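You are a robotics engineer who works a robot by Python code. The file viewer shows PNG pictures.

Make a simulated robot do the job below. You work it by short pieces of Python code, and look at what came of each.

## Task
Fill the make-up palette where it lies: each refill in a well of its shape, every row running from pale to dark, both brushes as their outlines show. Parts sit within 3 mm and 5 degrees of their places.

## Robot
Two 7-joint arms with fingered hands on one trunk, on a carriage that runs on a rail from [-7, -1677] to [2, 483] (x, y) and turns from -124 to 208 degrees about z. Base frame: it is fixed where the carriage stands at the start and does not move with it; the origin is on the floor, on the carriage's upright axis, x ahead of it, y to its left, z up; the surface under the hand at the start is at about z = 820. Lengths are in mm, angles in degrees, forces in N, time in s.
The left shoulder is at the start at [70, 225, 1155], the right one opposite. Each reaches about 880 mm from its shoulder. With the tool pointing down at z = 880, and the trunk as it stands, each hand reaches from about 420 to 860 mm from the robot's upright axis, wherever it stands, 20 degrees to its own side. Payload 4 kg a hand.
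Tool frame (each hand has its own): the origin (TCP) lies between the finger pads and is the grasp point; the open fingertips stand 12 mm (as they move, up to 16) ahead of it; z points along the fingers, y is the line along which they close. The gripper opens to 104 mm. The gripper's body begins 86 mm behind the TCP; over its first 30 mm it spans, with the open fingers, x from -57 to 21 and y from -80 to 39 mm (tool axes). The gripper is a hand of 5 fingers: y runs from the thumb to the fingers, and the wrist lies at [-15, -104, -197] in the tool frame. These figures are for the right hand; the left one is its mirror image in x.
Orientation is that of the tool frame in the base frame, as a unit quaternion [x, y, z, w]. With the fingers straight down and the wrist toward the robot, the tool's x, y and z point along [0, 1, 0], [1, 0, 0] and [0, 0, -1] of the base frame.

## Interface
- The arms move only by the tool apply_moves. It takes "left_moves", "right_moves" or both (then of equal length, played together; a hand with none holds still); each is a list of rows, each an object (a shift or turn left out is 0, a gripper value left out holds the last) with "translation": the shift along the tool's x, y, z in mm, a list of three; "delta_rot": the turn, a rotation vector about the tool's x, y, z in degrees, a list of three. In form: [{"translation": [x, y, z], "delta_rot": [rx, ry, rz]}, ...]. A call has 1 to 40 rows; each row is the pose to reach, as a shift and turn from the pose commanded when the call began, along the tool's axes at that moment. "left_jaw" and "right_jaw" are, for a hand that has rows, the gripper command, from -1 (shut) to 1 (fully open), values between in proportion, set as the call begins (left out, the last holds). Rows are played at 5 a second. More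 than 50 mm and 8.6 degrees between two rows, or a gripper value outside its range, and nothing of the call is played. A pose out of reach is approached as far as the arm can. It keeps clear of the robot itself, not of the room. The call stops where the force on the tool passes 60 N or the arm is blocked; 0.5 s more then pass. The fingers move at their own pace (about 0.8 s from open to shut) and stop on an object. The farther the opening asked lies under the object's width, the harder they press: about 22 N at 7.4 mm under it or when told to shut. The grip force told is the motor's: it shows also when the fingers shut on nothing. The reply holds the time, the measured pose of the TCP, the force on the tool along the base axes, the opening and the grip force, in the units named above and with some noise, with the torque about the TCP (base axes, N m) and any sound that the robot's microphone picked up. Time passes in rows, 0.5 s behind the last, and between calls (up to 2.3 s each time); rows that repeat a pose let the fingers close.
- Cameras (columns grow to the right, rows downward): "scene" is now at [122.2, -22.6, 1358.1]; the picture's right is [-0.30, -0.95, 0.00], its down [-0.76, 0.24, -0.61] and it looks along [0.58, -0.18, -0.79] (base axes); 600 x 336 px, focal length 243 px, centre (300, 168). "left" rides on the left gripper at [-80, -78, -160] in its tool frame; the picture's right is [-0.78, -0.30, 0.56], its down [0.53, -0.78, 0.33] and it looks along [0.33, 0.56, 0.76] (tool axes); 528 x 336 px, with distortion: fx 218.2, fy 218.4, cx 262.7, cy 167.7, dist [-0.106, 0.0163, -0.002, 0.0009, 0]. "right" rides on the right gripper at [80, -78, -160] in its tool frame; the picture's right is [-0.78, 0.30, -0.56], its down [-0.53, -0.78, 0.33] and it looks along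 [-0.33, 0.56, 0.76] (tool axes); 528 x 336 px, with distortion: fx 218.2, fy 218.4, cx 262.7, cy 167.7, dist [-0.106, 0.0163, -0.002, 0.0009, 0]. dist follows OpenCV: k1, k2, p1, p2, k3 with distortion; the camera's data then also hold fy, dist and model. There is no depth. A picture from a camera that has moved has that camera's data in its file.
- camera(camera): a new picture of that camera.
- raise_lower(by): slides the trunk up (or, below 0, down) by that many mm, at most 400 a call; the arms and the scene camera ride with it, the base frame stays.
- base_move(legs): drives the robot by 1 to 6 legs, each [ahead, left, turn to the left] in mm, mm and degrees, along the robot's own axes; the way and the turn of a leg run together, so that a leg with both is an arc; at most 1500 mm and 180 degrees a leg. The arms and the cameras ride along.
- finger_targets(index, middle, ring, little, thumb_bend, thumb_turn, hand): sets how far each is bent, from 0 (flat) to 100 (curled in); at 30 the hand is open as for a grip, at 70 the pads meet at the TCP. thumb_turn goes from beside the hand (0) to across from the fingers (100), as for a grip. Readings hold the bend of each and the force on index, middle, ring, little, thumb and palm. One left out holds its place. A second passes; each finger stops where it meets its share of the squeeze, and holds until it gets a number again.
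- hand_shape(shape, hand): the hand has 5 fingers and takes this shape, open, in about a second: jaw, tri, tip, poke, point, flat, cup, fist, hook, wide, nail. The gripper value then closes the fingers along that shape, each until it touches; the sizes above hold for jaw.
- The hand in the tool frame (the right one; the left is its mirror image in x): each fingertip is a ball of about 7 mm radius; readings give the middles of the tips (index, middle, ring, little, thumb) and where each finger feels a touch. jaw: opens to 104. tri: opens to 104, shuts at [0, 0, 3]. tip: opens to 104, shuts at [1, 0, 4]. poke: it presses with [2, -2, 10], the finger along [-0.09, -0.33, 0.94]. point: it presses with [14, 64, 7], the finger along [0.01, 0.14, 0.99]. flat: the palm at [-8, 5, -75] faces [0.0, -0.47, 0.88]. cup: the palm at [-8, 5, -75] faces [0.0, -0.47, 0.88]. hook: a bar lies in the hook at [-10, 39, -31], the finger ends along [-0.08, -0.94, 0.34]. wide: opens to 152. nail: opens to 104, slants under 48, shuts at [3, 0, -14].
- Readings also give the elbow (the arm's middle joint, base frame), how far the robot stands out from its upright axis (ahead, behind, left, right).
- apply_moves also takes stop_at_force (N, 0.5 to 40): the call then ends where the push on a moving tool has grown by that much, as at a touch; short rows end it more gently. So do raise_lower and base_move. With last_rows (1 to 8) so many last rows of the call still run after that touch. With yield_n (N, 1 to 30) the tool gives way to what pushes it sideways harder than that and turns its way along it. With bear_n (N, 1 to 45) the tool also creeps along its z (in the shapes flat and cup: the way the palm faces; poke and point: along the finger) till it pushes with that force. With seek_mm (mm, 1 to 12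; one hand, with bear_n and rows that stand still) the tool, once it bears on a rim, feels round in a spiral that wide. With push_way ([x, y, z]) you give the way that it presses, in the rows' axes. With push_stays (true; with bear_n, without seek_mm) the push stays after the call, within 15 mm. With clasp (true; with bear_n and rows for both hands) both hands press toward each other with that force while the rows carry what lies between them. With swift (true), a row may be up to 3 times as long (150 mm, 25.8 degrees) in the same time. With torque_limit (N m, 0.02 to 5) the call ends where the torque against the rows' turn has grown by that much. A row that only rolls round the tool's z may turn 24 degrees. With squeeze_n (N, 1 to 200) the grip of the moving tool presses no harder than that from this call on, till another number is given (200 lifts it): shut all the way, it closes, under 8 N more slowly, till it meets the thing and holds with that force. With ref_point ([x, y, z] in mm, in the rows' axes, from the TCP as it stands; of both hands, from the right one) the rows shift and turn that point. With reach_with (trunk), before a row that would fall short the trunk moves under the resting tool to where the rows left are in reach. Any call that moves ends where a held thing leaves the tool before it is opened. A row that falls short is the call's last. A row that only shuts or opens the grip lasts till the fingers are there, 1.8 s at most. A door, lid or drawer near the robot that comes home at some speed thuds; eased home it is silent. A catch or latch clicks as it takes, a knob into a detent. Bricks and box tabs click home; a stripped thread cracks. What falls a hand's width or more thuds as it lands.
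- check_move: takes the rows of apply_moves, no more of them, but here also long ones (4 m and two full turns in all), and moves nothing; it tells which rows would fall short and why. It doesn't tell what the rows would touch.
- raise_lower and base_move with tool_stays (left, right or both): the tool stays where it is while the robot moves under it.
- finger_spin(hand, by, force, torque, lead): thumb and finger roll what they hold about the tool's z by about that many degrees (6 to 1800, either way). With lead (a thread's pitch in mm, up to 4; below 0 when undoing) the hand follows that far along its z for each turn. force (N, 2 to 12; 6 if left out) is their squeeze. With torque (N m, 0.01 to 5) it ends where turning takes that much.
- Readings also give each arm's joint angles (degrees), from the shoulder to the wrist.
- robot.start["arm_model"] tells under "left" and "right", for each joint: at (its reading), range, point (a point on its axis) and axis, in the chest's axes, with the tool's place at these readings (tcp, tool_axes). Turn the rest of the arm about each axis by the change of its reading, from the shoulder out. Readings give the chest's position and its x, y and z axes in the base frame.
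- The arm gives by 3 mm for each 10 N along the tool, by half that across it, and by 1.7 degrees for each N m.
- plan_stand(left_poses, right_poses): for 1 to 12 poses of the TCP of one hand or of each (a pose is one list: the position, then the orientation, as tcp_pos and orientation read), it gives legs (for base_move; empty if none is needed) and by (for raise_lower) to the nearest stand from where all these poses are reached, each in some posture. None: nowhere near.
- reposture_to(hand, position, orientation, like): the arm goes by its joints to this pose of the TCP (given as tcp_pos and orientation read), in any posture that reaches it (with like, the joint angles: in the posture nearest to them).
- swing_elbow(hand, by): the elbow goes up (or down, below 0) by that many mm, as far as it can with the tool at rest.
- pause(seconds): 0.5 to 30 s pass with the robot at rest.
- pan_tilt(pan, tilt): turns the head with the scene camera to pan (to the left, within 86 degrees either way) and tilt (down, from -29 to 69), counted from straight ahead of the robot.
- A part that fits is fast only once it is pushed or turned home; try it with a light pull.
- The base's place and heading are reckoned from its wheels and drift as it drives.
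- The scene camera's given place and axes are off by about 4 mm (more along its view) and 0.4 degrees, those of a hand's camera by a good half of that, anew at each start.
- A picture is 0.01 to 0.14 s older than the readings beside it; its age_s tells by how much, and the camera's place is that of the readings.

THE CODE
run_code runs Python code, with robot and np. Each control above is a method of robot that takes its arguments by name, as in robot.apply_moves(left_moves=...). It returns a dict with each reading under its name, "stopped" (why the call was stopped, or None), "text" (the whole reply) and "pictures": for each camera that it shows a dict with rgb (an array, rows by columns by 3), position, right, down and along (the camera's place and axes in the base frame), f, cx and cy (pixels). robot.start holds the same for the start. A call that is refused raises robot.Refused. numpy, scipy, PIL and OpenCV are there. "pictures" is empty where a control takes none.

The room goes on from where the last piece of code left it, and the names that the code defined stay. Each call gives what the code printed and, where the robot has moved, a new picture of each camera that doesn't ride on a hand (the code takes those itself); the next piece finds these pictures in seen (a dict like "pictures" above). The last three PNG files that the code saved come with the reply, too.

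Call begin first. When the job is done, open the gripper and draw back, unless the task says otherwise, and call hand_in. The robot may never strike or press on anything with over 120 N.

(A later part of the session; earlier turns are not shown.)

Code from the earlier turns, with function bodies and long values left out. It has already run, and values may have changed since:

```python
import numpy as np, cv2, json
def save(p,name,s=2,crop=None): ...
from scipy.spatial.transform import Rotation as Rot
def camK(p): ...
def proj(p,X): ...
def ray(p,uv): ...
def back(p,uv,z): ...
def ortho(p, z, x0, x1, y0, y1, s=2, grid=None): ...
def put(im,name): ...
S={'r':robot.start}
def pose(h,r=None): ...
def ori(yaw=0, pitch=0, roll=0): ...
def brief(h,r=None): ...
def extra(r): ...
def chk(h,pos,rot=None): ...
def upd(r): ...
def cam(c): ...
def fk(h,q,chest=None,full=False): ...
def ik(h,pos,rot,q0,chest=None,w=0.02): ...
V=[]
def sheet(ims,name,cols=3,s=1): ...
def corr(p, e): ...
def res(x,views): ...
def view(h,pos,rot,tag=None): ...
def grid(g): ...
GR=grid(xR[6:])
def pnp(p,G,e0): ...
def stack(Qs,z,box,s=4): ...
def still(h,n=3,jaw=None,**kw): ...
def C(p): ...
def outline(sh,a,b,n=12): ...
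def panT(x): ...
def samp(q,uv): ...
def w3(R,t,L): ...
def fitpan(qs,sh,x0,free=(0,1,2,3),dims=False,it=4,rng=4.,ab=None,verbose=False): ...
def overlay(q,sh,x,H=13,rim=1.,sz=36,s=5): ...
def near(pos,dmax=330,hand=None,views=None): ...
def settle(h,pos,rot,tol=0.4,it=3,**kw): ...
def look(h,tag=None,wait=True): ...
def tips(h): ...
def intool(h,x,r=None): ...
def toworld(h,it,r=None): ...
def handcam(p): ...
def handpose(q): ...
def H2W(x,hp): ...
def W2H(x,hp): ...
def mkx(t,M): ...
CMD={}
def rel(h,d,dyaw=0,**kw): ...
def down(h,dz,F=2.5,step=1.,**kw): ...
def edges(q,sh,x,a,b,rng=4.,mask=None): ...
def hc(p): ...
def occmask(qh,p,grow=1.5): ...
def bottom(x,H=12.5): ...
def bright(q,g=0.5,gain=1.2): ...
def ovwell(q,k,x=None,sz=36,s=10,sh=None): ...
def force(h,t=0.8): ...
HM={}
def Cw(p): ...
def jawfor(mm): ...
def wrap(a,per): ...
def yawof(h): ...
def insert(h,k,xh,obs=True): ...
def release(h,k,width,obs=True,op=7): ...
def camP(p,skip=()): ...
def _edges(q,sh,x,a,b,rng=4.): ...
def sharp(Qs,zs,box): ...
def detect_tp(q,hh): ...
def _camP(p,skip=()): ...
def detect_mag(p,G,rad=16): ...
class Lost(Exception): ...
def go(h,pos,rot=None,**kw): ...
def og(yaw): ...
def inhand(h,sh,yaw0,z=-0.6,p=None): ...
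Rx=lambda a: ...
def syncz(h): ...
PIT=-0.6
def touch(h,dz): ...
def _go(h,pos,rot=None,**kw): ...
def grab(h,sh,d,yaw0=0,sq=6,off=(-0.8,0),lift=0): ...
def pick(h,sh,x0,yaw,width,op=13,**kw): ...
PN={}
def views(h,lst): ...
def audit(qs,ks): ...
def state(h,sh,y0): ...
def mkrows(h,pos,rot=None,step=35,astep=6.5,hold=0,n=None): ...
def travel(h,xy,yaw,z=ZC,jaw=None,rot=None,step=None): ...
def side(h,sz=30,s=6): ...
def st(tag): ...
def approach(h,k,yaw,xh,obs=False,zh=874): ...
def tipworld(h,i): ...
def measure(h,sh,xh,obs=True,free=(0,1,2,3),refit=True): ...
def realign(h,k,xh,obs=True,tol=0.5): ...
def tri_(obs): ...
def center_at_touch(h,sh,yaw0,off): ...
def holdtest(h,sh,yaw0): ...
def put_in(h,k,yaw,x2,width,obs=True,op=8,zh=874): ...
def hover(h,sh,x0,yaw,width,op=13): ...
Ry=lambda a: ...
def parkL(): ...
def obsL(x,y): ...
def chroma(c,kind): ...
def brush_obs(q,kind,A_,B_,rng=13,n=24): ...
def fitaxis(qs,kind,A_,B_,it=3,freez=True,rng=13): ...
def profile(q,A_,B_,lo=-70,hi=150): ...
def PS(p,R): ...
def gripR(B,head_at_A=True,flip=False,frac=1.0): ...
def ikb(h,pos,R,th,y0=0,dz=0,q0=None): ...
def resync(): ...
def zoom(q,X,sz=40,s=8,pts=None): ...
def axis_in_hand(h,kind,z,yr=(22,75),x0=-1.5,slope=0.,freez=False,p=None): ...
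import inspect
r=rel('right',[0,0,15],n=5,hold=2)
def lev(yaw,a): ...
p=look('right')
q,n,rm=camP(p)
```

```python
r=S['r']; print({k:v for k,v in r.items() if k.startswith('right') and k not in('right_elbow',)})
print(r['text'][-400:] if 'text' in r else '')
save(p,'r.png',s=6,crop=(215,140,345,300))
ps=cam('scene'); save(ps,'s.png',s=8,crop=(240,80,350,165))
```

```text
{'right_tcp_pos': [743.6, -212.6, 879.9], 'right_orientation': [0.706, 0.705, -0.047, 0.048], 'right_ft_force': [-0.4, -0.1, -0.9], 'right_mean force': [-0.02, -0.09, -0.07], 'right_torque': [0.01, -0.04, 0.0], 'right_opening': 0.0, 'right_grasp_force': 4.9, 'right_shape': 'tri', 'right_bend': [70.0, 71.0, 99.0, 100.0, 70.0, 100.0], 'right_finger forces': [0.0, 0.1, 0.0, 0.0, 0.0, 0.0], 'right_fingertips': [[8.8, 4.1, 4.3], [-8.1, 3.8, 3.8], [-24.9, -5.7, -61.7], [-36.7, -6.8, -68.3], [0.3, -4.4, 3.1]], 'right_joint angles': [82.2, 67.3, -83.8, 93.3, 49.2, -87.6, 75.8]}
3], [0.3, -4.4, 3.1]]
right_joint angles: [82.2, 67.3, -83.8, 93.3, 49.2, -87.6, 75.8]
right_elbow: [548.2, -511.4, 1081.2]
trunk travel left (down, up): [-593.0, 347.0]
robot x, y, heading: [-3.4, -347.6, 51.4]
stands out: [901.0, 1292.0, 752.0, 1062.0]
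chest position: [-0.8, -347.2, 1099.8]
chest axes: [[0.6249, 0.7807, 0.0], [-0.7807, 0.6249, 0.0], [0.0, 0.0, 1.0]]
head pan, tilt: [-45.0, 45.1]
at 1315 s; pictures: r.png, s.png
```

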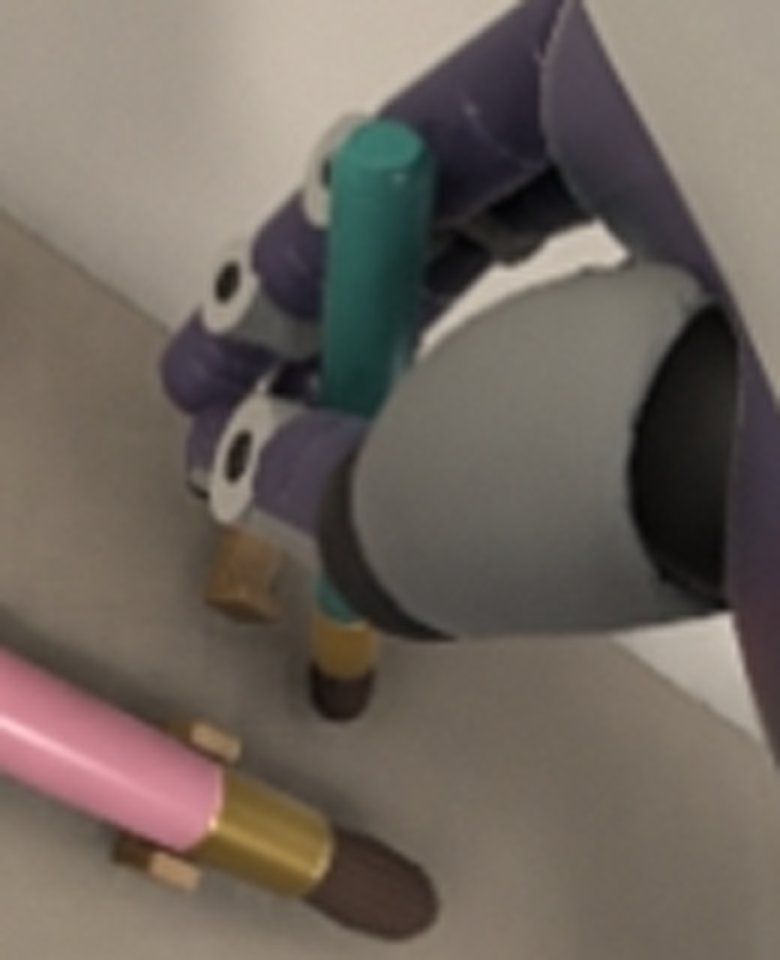

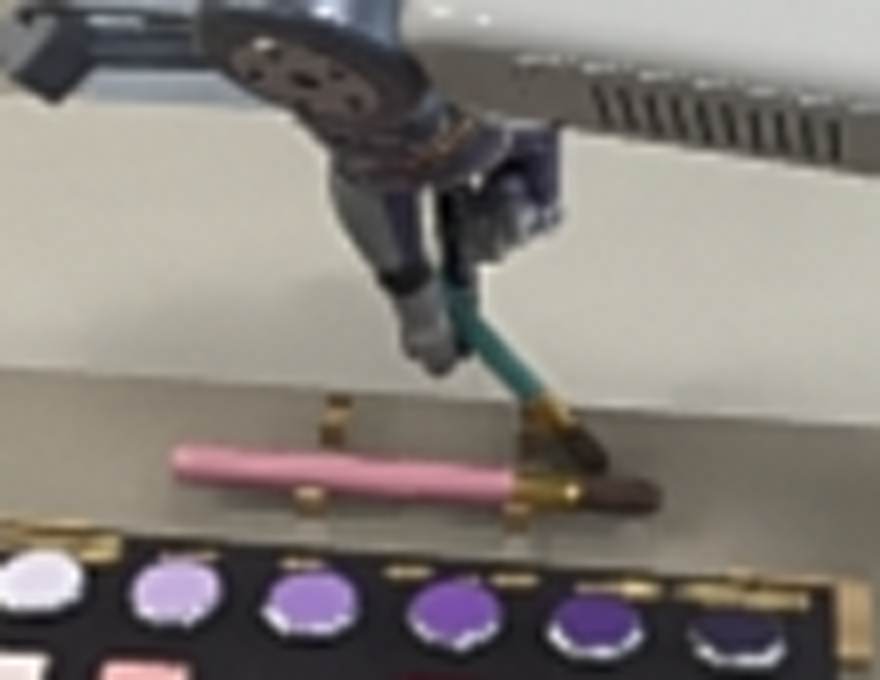

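```python
qr=Cw(p)
qs_=dict(ps)
# check scene camera against known points
pts=np.array([GR[k] for k in range(18)]); print(GR.shape)
def tri2(q1,uv1,q2,uv2):
    c1,d1=ray(q1,[uv1]); c2,d2=ray(q2,[uv2]); d1=d1[0]/np.linalg.norm(d1[0]); d2=d2[0]/np.linalg.norm(d2[0])
    t=np.linalg.lstsq(np.c_[d1,-d2],c2-c1,rcond=None)[0]; a=c1+t[0]*d1; b=c2+t[1]*d2
    return ((a+b)/2).round(1),round(float(np.linalg.norm(a-b)),1)
R_=lambda u,v:(215+(u+.5)/6-.5,140+(v+.5)/6-.5); S_=lambda u,v:(240+(u+.5)/8-.5,80+(v+.5)/8-.5)
print('pink head',tri2(qr,R_(410,900),qs_,S_(645,497)))
print('teal head',tri2(qr,R_(341,698),qs_,S_(592,458)))
print('teal ferrule start',tri2(qr,R_(346,605),qs_,S_(538,403)))
for z in (836,838,840): print(z,back(qr,R_(341,698),z).round(1), back(qr,R_(243,585),z).round(1))
```

```text
(18, 3)
pink head (array([ 697. , -298.3,  845.6]), 3.2)
teal head (array([ 725.2, -275.9,  839.9]), 1.9)
teal ferrule start (array([ 732.6, -253.6,  859.9]), 2.8)
836 [ 727.2 -280.4  836. ] [ 736.4 -251.1  836. ]
838 [ 726.6 -278.6  838. ] [ 735.7 -249.7  838. ]
840 [ 725.9 -276.9  840. ] [ 735.  -248.3  840. ]
at 1315 s; pictures: none, as the robot has not moved
```

```python
def tealshot():
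    p=look('right'); ps=cam('scene')
    a=cv2.resize(np.ascontiguousarray(p['rgb'][130:310,170:350]),None,fx=4,fy=4,interpolation=cv2.INTER_CUBIC)
    b=cv2.resize(np.ascontiguousarray(ps['rgb'][80:170,245:335]),None,fx=8,fy=8,interpolation=cv2.INTER_CUBIC)
    put(np.hstack([a,b]),'t.png'); return p,ps
r=rel('right',[0,8,-12],n=8,hold=1); print(r['right_tcp_pos'],r['right_ft_force'])
r=rel('right',[8,0,0],n=5,hold=1); print(r['right_tcp_pos'],r['right_ft_force'])
p,ps=tealshot()
```

```text
[744.0, -205.0, 867.4] [0.7, -0.3, -0.3]
[752.9, -204.2, 867.1] [0.2, -0.9, -1.2]
at 1318 s; pictures: scene, t.png
```

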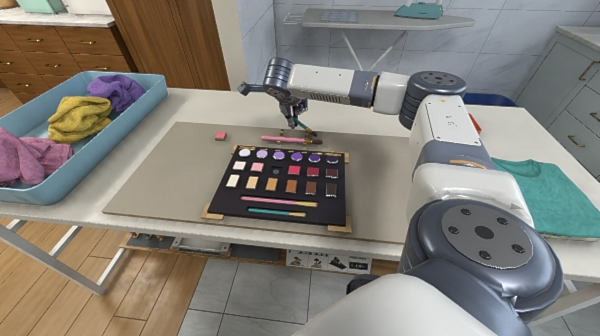

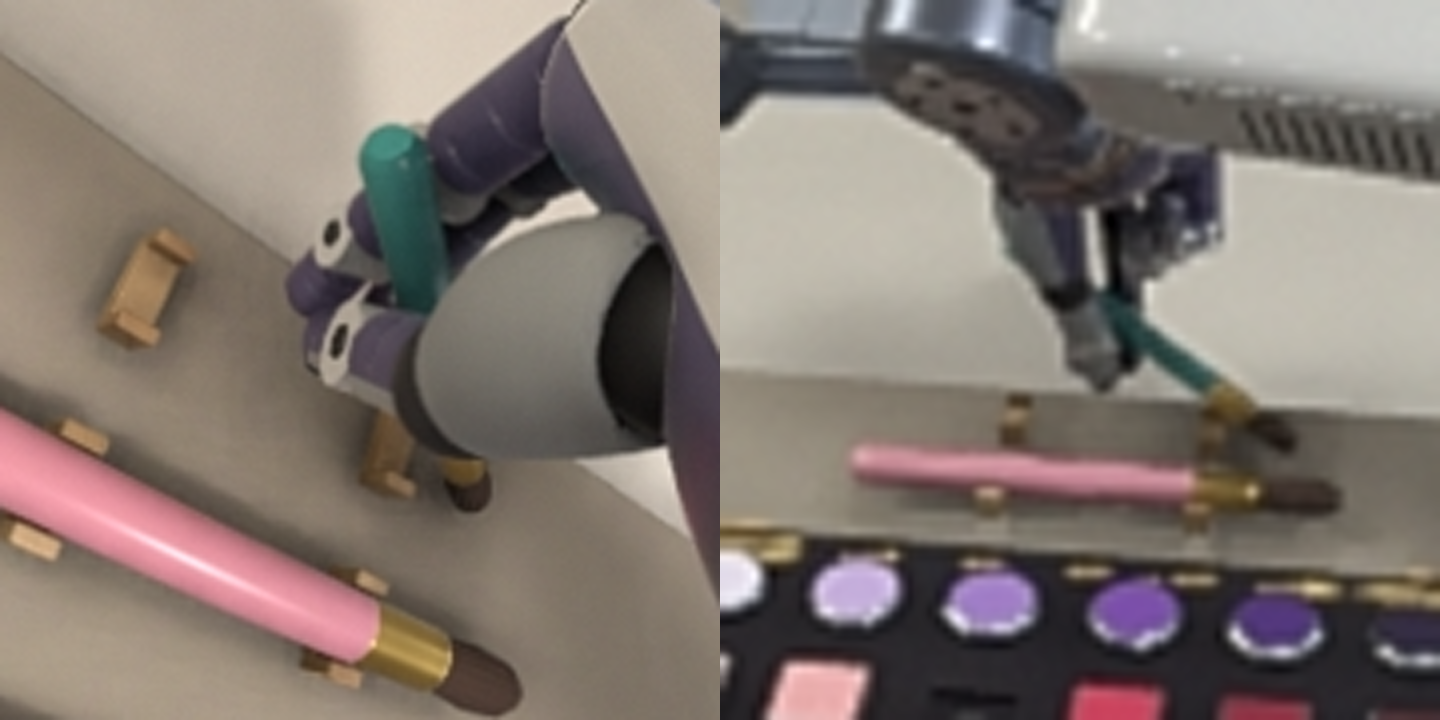

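```python
R_=lambda u,v:(170+(u+.5)/4-.5,130+(v+.5)/4-.5); S_=lambda u,v:(245+(u-720+.5)/8-.5,80+(v+.5)/8-.5)
qr=Cw(p)
print('pink head',tri2(qr,R_(497,688),ps,S_(1325,497)))
print('teal head',tri2(qr,R_(470,494),ps,S_(1282,435)))
for z in (836,838,840): print(z,back(qr,R_(470,494),z).round(1))
print('horns',[back(qr,R_(*u),844).round(1) for u in [(400,485),(138,330),(175,246)]])
# scene rays cut with planes x=const
def cutx(q,uv,x):
    c,d=ray(q,[uv]); d=d[0]; return (c+d*(x-c[0])/d[0]).round(1)
for x in (740,745,750): print(x,cutx(ps,S_(1215,393),x),cutx(ps,S_(1120,318),x),cutx(qr,R_(392,146),x),cutx(qr,R_(420,300),x))
```

```text
pink head (array([ 696.5, -297.8,  845.1]), 1.6)
teal head (array([ 740.6, -278.4,  839.3]), 0.7)
836 [ 742.1 -282.1  836. ]
838 [ 741.3 -280.1  838. ]
840 [ 740.6 -278.1  840. ]
horns [array([ 731.9, -250.1,  844. ]), array([ 732.3, -171.1,  844. ]), array([ 752.8, -170.3,  844. ])]
740 [ 740.  -250.9  857.7] [ 740.  -213.7  889.9] [ 740.  -157.9  933.2] [ 740.  -190.4  906.6]
745 [ 745.  -250.5  854.1] [ 745.  -213.   886.5] [ 745.  -161.7  927.2] [ 745.  -196.7  898.5]
750 [ 750.  -250.2  850.4] [ 750.  -212.3  883.1] [ 750.  -165.6  921.1] [ 750.  -203.   890.5]
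at 1318 s; pictures: none, as the robot has not moved
```

```python
r=go('right',[743,-200,858],lev(7,-7.5),n=10,hold=1); print(r['right_tcp_pos'],r['right_ft_force'])
p,ps=tealshot()
```

```text
[743.7, -200.2, 855.4] [-0.1, 0.6, 0.5]
at 1321 s; pictures: scene, t.png
```

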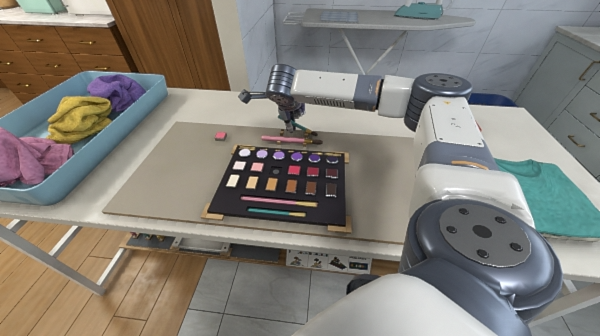

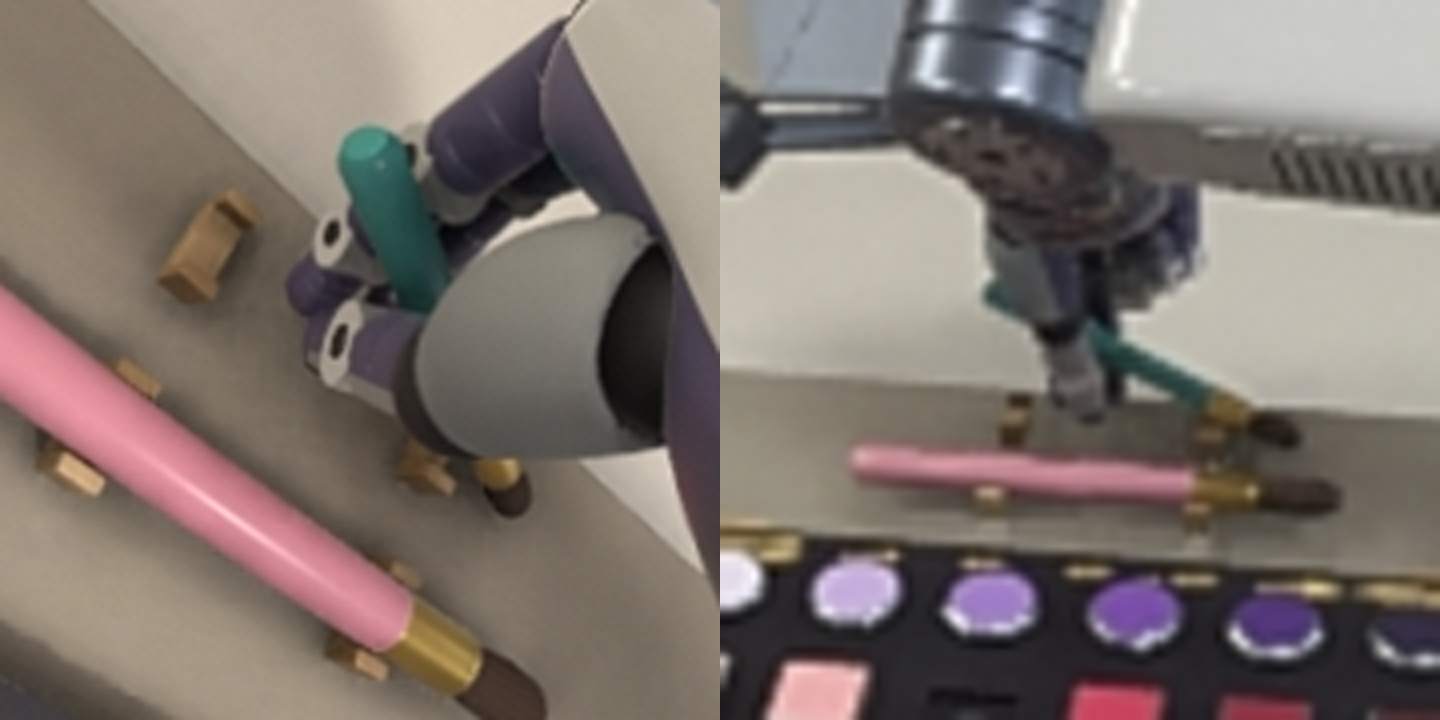

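```python
qr=Cw(p)
print('pink ferrule',tri2(qr,R_(393,622),ps,S_(1197,489)))
print('teal head',tri2(qr,R_(509,497),ps,S_(1287,431)))
print('teal handle end',tri2(qr,R_(366,153),ps,S_(992,292)))
print('horns',[back(qr,R_(*u),844).round(1) for u in [(440,482),(190,288),(238,207)]])
r=down('right',16,2.0,step=1.0); print(r['stopped'],r['right_tcp_pos'],r['right_ft_force'])
r=rel('right',[0,0,1.5],n=1,hold=1); print(r['right_tcp_pos'],r['right_ft_force'])
p,ps=tealshot()
```

```text
pink ferrule (array([ 696.6, -248.9,  844.8]), 1.8)
teal head (array([ 743.8, -279.9,  838. ]), 1.2)
teal handle end (array([ 743.4, -164. ,  896.4]), 1.1)
horns [array([ 731.2, -249.4,  844. ]), array([ 729.5, -169.4,  844. ]), array([ 751.6, -169. ,  844. ])]
stopped in row 16 (right hand): the force on the tool changed by as much as was asked; the commanded pose now lies on the row's line, as far along as the tool got [743.2, -200.8, 845.3] [-0.8, 0.3, -0.2]
[743.5, -200.5, 846.5] [-0.5, -0.7, -0.9]
at 1326 s; pictures: scene, t.png
```

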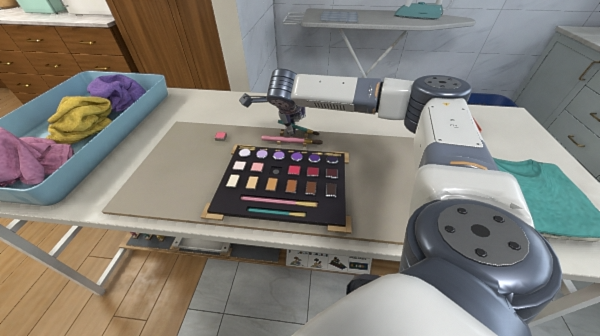

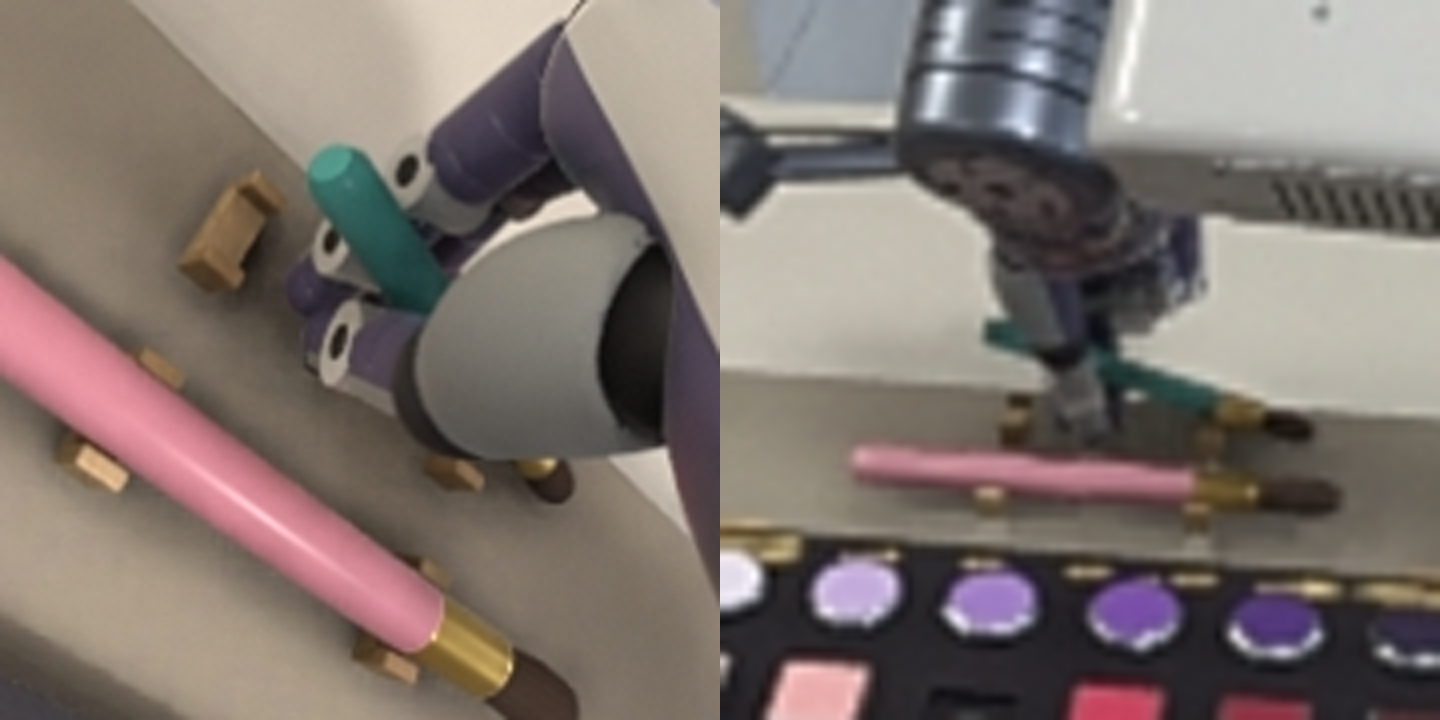

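```python
qr=Cw(p)
print('pink ferrule',tri2(qr,R_(427,622),ps,S_(1197,489)))
print('teal head',tri2(qr,R_(552,483),ps,S_(1299,425)))
print('teal handle end',tri2(qr,R_(333,167),ps,S_(988,332)))
print('horns',[back(qr,R_(*u),844).round(1) for u in [(470,478),(222,275),(262,192)]])
```

```text
pink ferrule (array([ 695.6, -249.2,  846.2]), 2.9)
teal head (array([ 747.8, -284.5,  838.6]), 0.7)
teal handle end (array([ 737.4, -163. ,  882.7]), 2.5)
horns [array([ 730.6, -251. ,  844. ]), array([ 730., -172.,  844.]), array([ 750.9, -170. ,  844. ])]
at 1326 s; pictures: none, as the robot has not moved
```

```python
rel('right',[1.5,0,0],n=2,hold=1)
ims=[]
for op in (4,8,12):
    r=still('right',3,jawfor(op)); print(op,r['stopped'],r['right_opening'],r['right_fingertips'][0],r['right_fingertips'][4])
    p=look('right',wait=False); ims.append(p['rgb'][130:310,170:350])
sheet(ims,'u.png',cols=3,s=3)
p,ps=tealshot()
```

```text
4 None 2.4 [9.4, 9.3, 4.6] [0.7, -9.4, 3.5]
8 None 6.1 [9.0, 10.5, 3.7] [0.7, -12.3, 2.8]
12 None 9.7 [9.1, 13.0, 3.9] [0.3, -13.5, 2.8]
at 1331 s; pictures: scene, u.png, t.png
```

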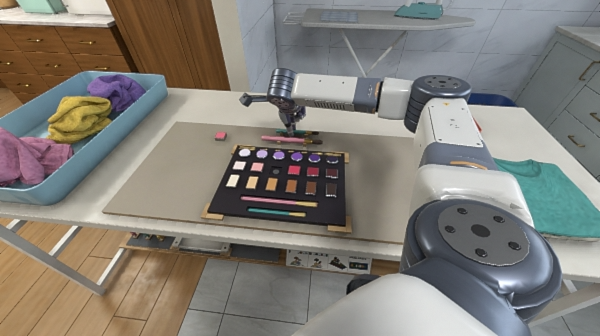

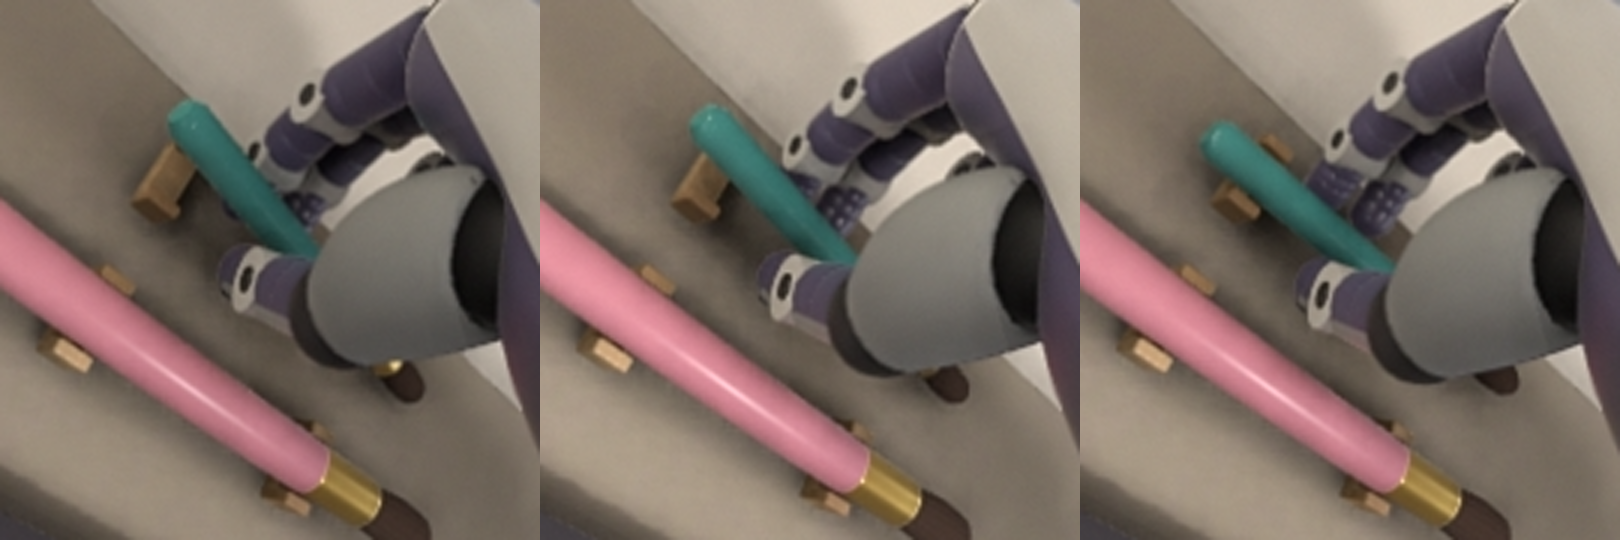

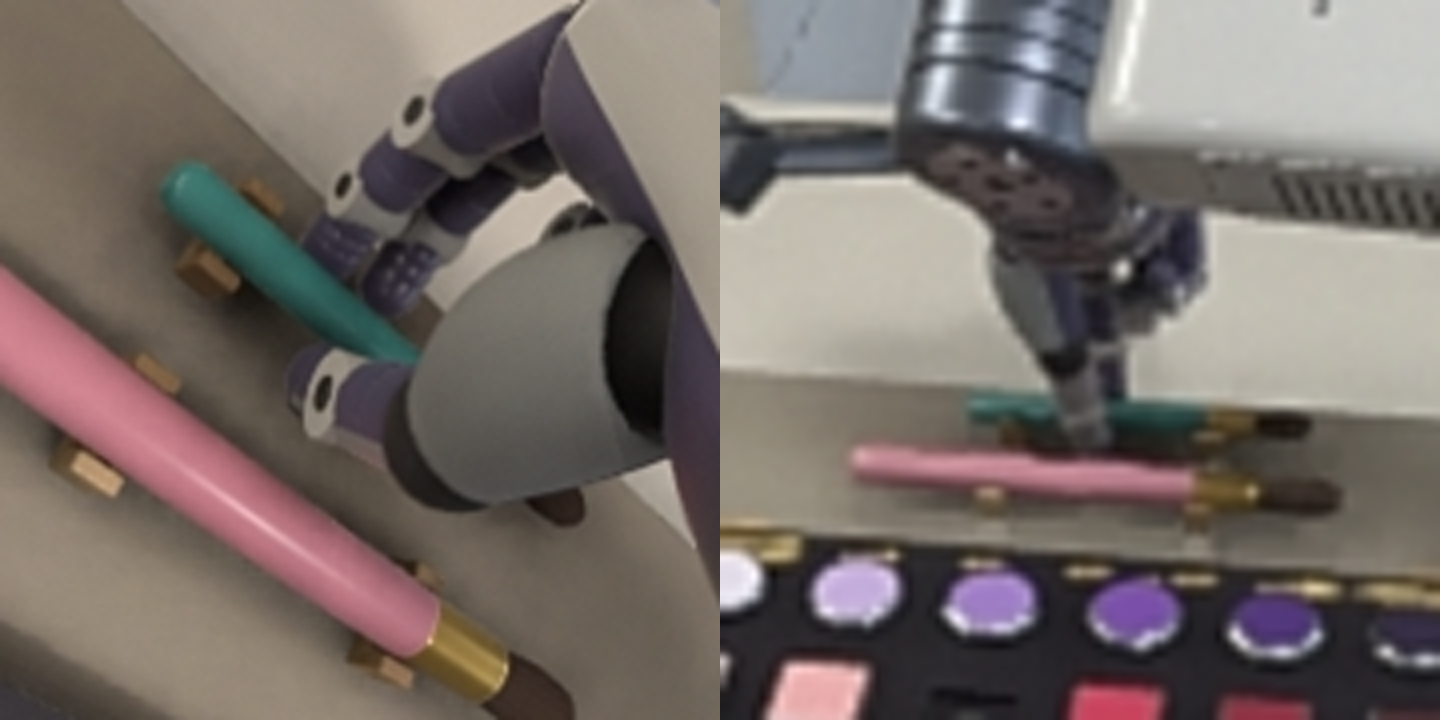

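```python
still('right',3,jawfor(24))
rel('right',[0,0,40],step=6)
r=go('right',[700,-260,950],ori(10),step=20,hold=2)
p=look('right'); save(p,'r.png',s=2)
q,n,rm=camP(p); print(n,rm,(q['position']-Cw(p)['position']).round(1))
put(ortho(q,844,670,780,-330,-90,s=5,grid=10),'o.png')
```

```text
3 0.05682332836093675 [-0.1  0.4  0.6]
at 1336 s; pictures: scene, r.png, o.png
```

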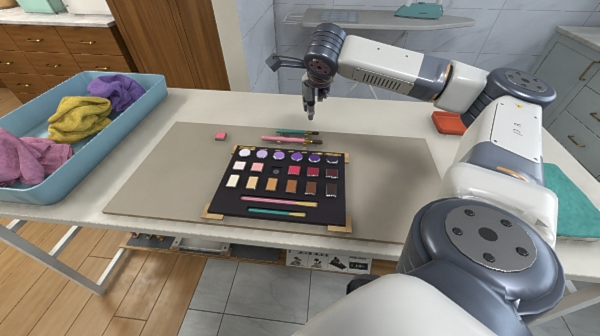

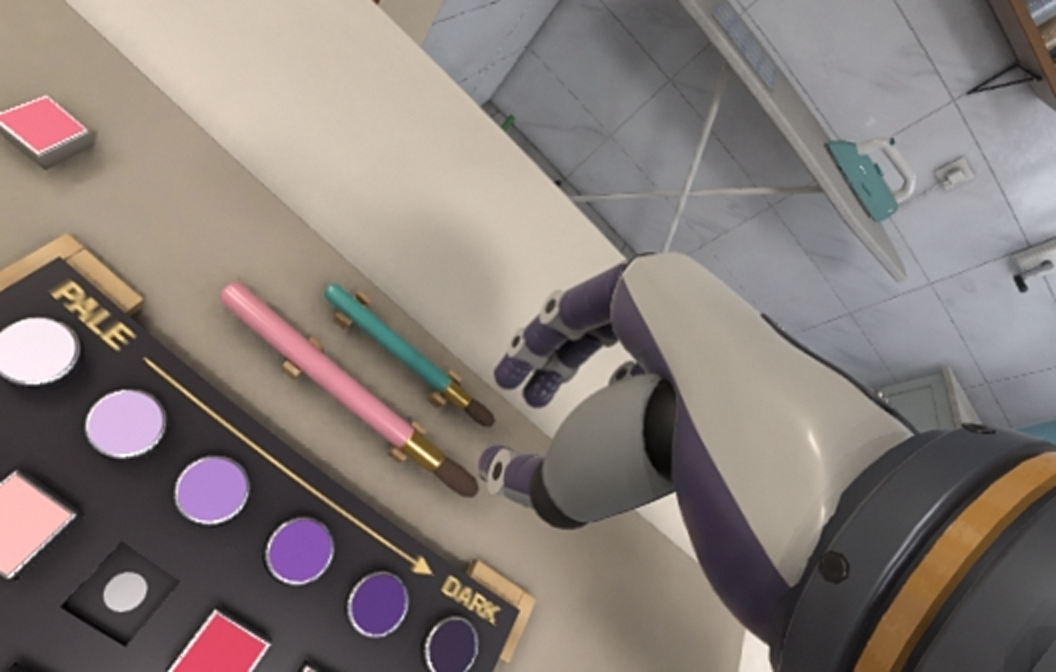

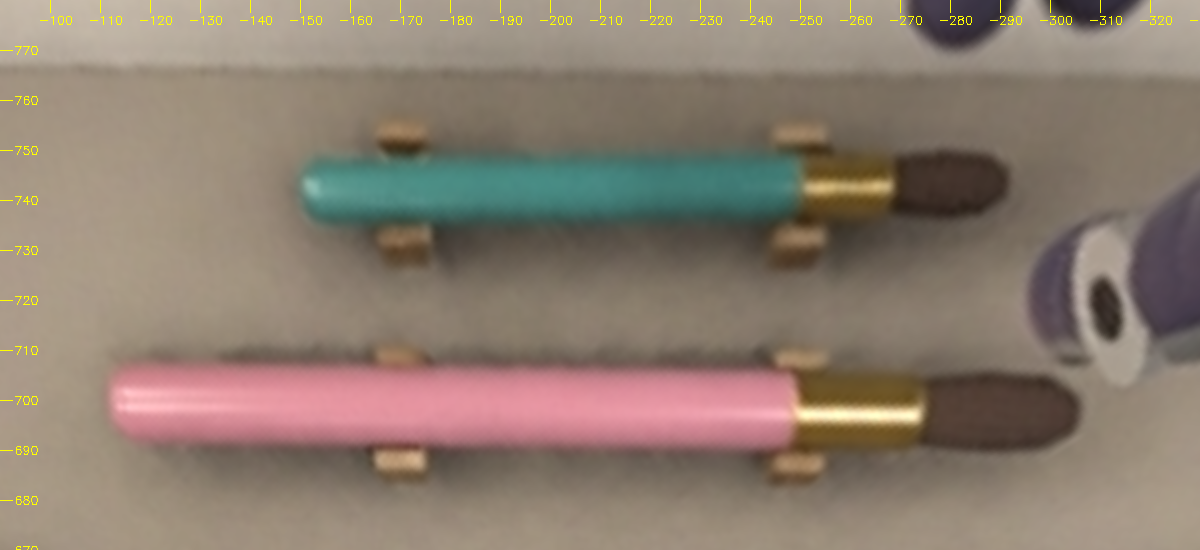

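```python
go('right',[640,-330,980],ori(30),step=25)
r=upd(robot.raise_lower(by=60)); print(r['stopped'],r['chest position'])
x,y,hd=r['robot x, y, heading']; print(x,y,hd)
r=upd(robot.base_move(legs=[[0,0,-(hd-0.2)]])); print(r['stopped'],r['robot x, y, heading'])
x,y,hd=r['robot x, y, heading']; dv=np.array([-3.1-x,0-y]); a=np.radians(hd)
leg=[float(dv[0]*np.cos(a)+dv[1]*np.sin(a)),float(-dv[0]*np.sin(a)+dv[1]*np.cos(a)),0]
r=upd(robot.base_move(legs=[leg])); print(r['stopped'],r['robot x, y, heading'],r['right_tcp_pos'],r['left_tcp_pos'])
upd(robot.pan_tilt(pan=-18,tilt=48))
resync(); print({h:CMD[h][0].round(1) for h in CMD})
```

```text
None [-1.0, -348.2, 1158.5]
-3.4 -347.6 51.4
None [-1.6, -347.5, -0.6]
None [-0.2, -1.7, -0.8] [409.1, -497.3, 1039.4] [502.2, 178.8, 1100.6]
{'left': array([ 501. ,  179.6, 1100.8]), 'right': array([ 408.6, -497. , 1039.7])}
at 1345 s; pictures: scene
```

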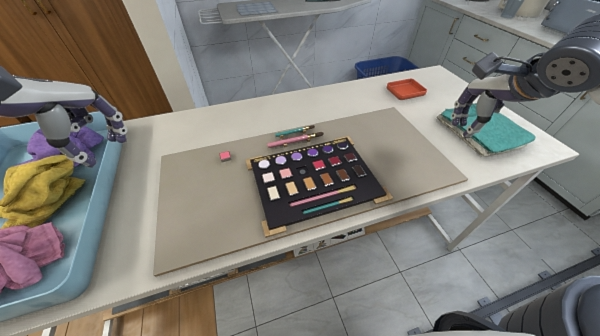

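```python
go('right',[520,-330,990],ori(0),step=30)
qs=views('right',[([560,-260,950],(0,0,0)),([600,-180,950],(0,0,0))])
save(qs[0],'r.png',s=2)
print(S['r']['right_joint angles'])
```

```text
view 14 0.22 [-0.2  1.1  0.7]
view 5 0.09 [-1.5 -0.1  0.6]
[79.2, 45.0, -78.0, 105.7, 52.0, -77.1, 61.1]
at 1351 s; pictures: scene, r.png
```

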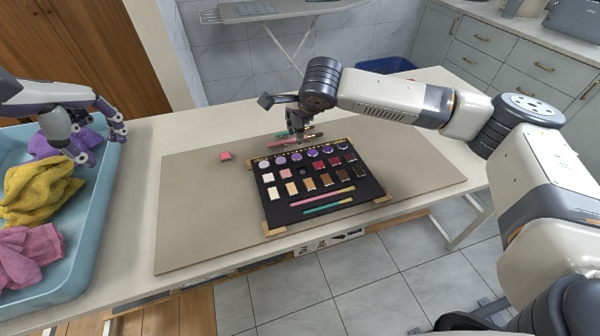

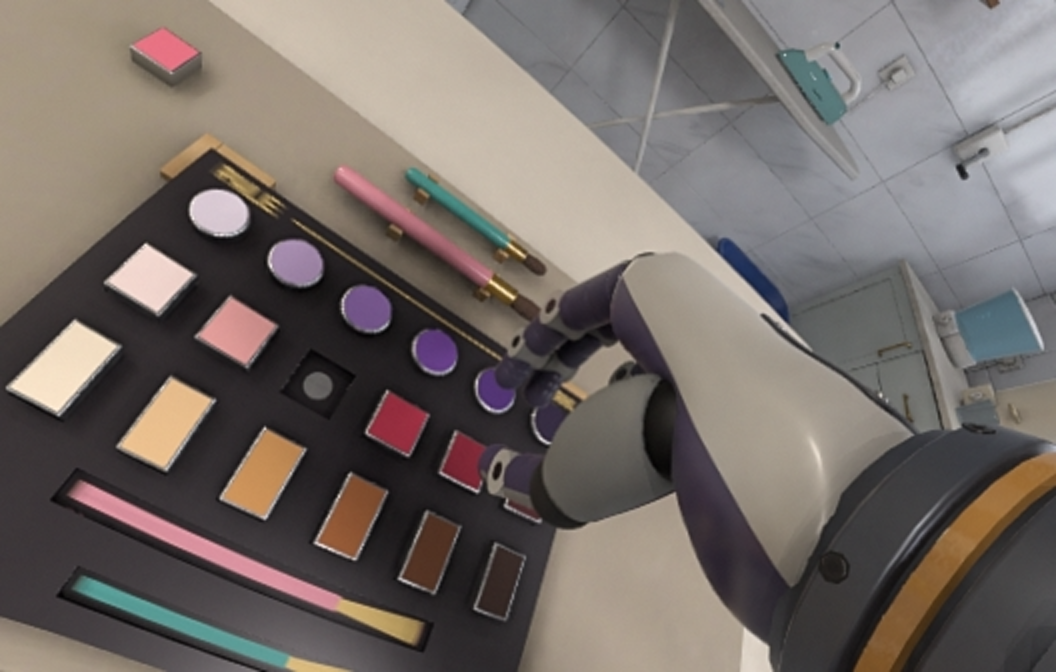

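```python
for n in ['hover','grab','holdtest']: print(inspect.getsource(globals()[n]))
print(PN['s3'])
go('left',[430,330,1080],ori(0),hold=1)
x2,ims=pick('right','s',[696,20,845,0],0,28,op=12,lift=0.4)
print(x2.round(1),S['r']['right_opening'],S['r']['right_finger forces'])
sheet(ims,'u.png',cols=2)
```

```text
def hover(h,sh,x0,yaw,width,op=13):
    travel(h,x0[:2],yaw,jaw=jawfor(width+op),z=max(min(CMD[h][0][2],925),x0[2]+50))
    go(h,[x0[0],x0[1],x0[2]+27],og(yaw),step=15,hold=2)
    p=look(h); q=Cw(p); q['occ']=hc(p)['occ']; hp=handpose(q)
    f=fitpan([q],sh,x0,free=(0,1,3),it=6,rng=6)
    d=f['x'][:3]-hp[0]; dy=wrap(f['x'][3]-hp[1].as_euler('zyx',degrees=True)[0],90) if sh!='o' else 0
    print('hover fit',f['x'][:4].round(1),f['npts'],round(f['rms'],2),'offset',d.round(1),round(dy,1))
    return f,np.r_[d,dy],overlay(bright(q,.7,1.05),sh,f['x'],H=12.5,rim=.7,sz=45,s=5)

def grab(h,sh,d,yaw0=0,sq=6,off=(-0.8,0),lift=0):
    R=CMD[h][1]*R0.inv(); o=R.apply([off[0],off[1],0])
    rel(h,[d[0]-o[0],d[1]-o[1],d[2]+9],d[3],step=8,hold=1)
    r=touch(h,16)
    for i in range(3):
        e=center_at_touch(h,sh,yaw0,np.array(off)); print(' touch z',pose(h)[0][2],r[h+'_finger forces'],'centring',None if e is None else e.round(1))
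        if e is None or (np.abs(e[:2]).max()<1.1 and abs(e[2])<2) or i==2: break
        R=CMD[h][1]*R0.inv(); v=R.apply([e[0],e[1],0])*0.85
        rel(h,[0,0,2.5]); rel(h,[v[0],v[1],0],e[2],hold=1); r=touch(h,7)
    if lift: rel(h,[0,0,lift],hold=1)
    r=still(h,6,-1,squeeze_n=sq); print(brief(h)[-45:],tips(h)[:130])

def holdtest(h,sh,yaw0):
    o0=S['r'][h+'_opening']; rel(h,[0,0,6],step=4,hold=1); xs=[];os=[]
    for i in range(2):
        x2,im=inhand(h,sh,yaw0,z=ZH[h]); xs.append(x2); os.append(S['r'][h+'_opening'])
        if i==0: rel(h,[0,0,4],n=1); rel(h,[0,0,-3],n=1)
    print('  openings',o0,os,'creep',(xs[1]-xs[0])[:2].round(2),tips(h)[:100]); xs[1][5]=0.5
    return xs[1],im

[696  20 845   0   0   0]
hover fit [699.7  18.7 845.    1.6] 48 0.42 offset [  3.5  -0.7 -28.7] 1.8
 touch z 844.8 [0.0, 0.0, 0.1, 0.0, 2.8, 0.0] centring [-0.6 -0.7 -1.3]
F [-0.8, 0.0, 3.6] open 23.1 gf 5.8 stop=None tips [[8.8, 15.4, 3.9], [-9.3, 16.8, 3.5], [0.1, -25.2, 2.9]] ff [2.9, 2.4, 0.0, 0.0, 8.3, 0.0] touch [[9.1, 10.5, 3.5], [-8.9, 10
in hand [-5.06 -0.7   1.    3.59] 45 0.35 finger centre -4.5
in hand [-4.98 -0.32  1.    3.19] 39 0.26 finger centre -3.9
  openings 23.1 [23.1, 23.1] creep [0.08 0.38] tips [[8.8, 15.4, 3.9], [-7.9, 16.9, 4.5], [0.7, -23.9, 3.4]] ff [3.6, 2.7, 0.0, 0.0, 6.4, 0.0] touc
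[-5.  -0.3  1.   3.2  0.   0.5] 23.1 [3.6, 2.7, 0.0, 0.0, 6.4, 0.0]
at 1368 s; pictures: scene, u.png
```

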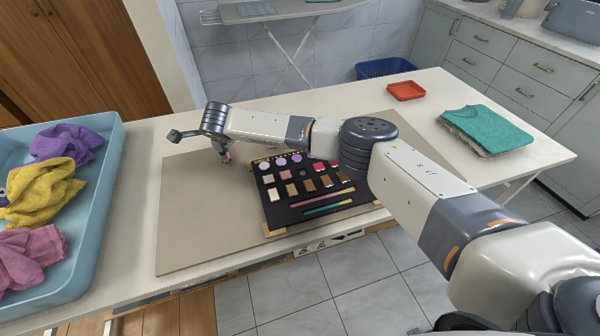

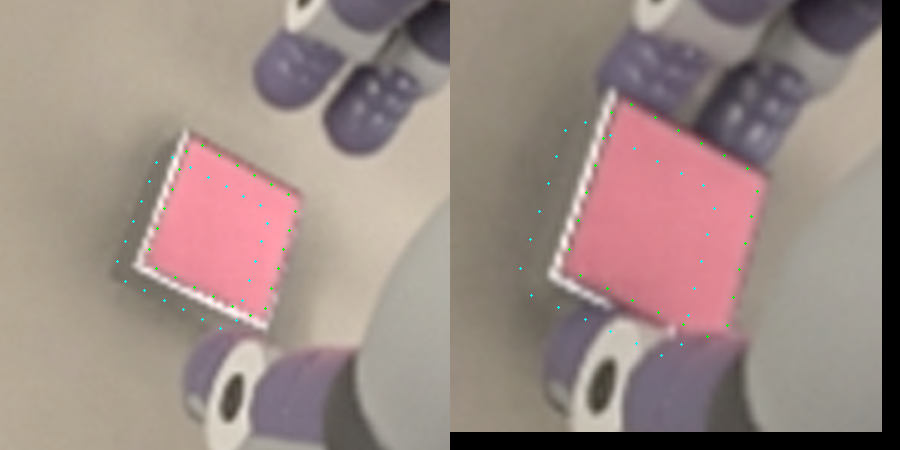

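```python
travel('right',[566,-184],0,z=874)
print(S['r']['right_opening'])
obsL(630,-50)
ims=put_in('right',8,0,x2,28,op=5)
sheet(ims,'u.png',cols=4)
```

```text
23.6
  in hand [-3.8 -2.5 -2.   3.1  0.   0.5]
  err [-2.09  0.66] yaw -3.4 bottom z 853.1 pnp 7 0.19 obs 13 0.21 fit 88 0.40
  in hand [-3.9 -2.  -2.1  0.9  0.   0.5]
  err [ 0.76 -0.41] yaw 1.1 bottom z 851.2 pnp 7 0.17 obs 12 0.21 fit 88 0.27
  in hand [-4.  -1.6 -1.6  0.9  0.   0.5]
  err [1.01 0.09] yaw 1.1 bottom z 851.2 pnp 7 0.17 obs 12 0.22 fit 88 0.29
  err [-0.28 -0.42] yaw 0.1 bottom z 850.5 pnp 6 0.18 obs 13 0.21
  after contact: hand z 859.7 bottom-well [0.5 0.1 3.4] pan [ 561.9 -184.3  858.3   -0.2   -0.3   -0.2] F [ 0.2 -0.9  0.3] pnp 6 0.19 obs 12 0.26 fit 85 0.29
  seated? [ 0.8  1.2 13.1 -1.9 -2.8 -0.2] 2 88 0.35
  level fit [ 0.9  0.4 12.8 -0.6] 0.48
at 1392 s; pictures: scene, u.png
```

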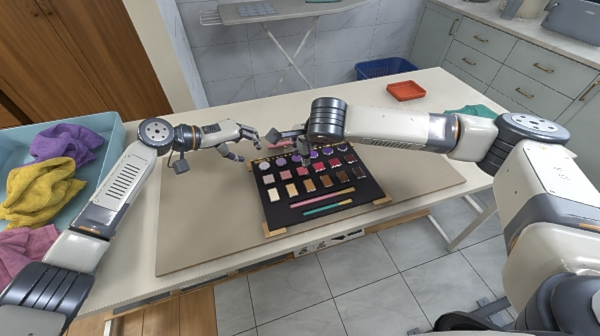

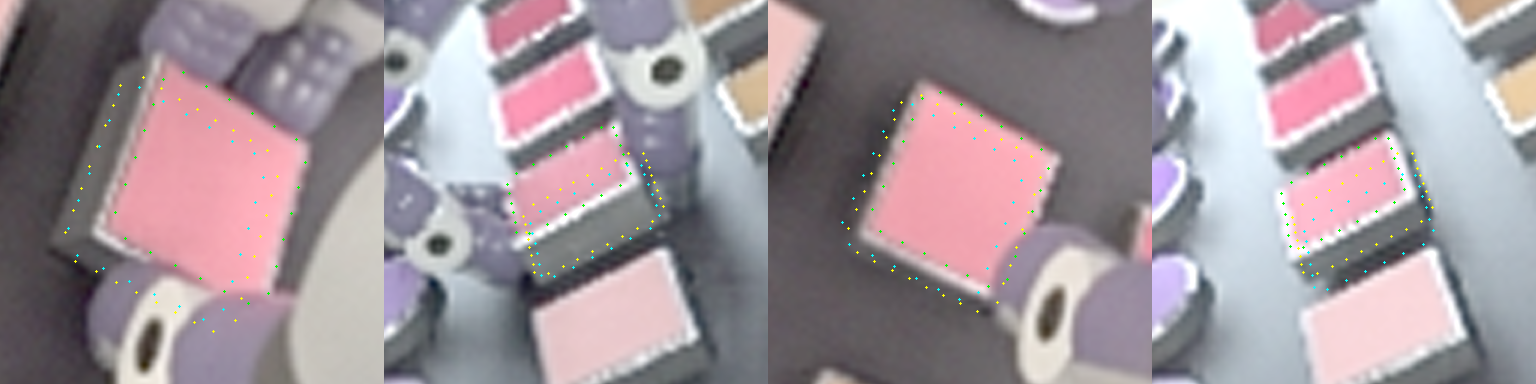

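```python
print(PIT)
still('right',2,jawfor(30))
go('left',[700,10,925],ori(-80,-30),step=20,hold=0)
go('right',[699,-209,890],ori(0),step=20,hold=2)
pr=look('right'); pl=look('left',wait=False)
qr,n,rm=camP(pr); print(n,rm,(qr['position']-Cw(pr)['position']).round(1))
ql,n,rm=camP(pl); print(n,rm,(ql['position']-Cw(pl)['position']).round(1),ql['position'].round(0))
qr['occ']=HM['right']; ql['occ']=HM['left']
f=fitaxis([qr,ql],'pink',[699,-235,845],[699,-125,845]); print(f['A'].round(1),f['B'].round(1),f['n'],f['w'],f['rms'])
sheet([pr,pl],'u.png',cols=2,s=1.5)
```

```text
-0.6
0 9.0 [0. 0. 0.]
15 0.16142865149183155 [ 1.6  0.1 -2. ] [ 592.  142. 1024.]
[ 697.7 -235.   844.3] [ 698. -125.  846.] [17, 24] 15.3 0.11973188504184178
at 1397 s; pictures: scene, u.png
```

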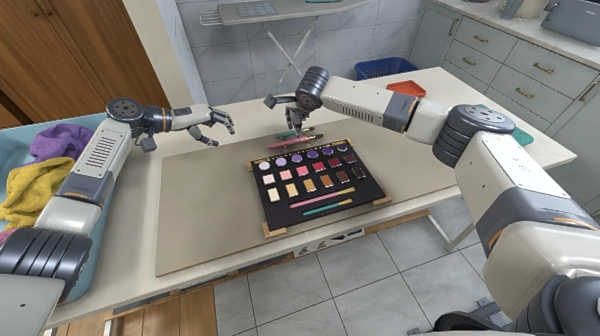

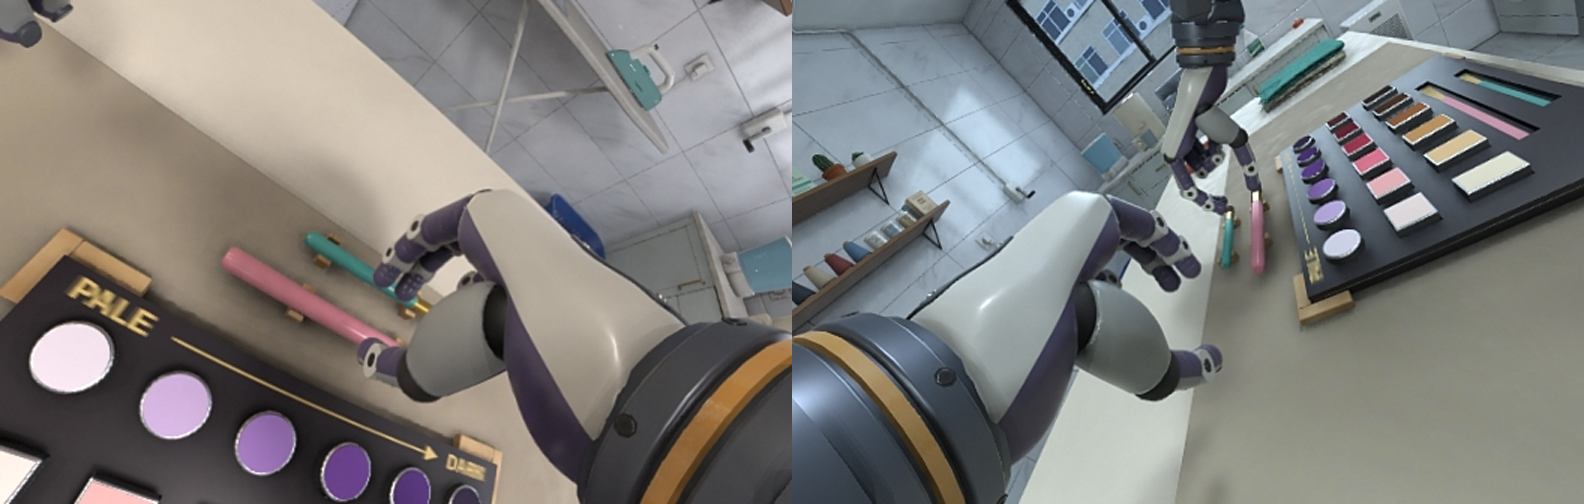

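```python
go('right',[699.3,-209,862],ori(0),jaw=jawfor(27),step=8,hold=1)
f,qh=axis_in_hand('right','pink',-17,yr=(25,85),x0=-1.5)
r=touch('right',24); print(r['right_tcp_pos'],tips('right'))
f,qh=axis_in_hand('right','pink',1.7,yr=(25,85),x0=-1.5)
r=rel('right',[0,0,5.0],n=3,hold=2); print(r['right_tcp_pos'])
f,qh=axis_in_hand('right','pink',-3,yr=(25,85),x0=-1.5)
save(V[-1],'r.png',s=3,crop=(120,90,380,300))
```

```text
axis x0 -3.3 yaw -0.6 width 15.1 n [24] rms 0.01
[698.7, -208.3, 845.7] tips [[8.4, 20.7, 4.4], [-8.5, 21.4, 3.8], [0.1, -21.6, 3.5]] ff [0.0, 0.0, 0.1, 0.0, 3.1, 0.0] touch [None, None, None, None, [4.0, -24.6, 12.1]]
  axis x0 -2.2 yaw -0.7 width 15.1 n [24] rms 0.14
[699.5, -209.5, 848.8]
  axis x0 -1.7 yaw -0.6 width 15.2 n [24] rms 0.02
at 1406 s; pictures: scene, r.png
```

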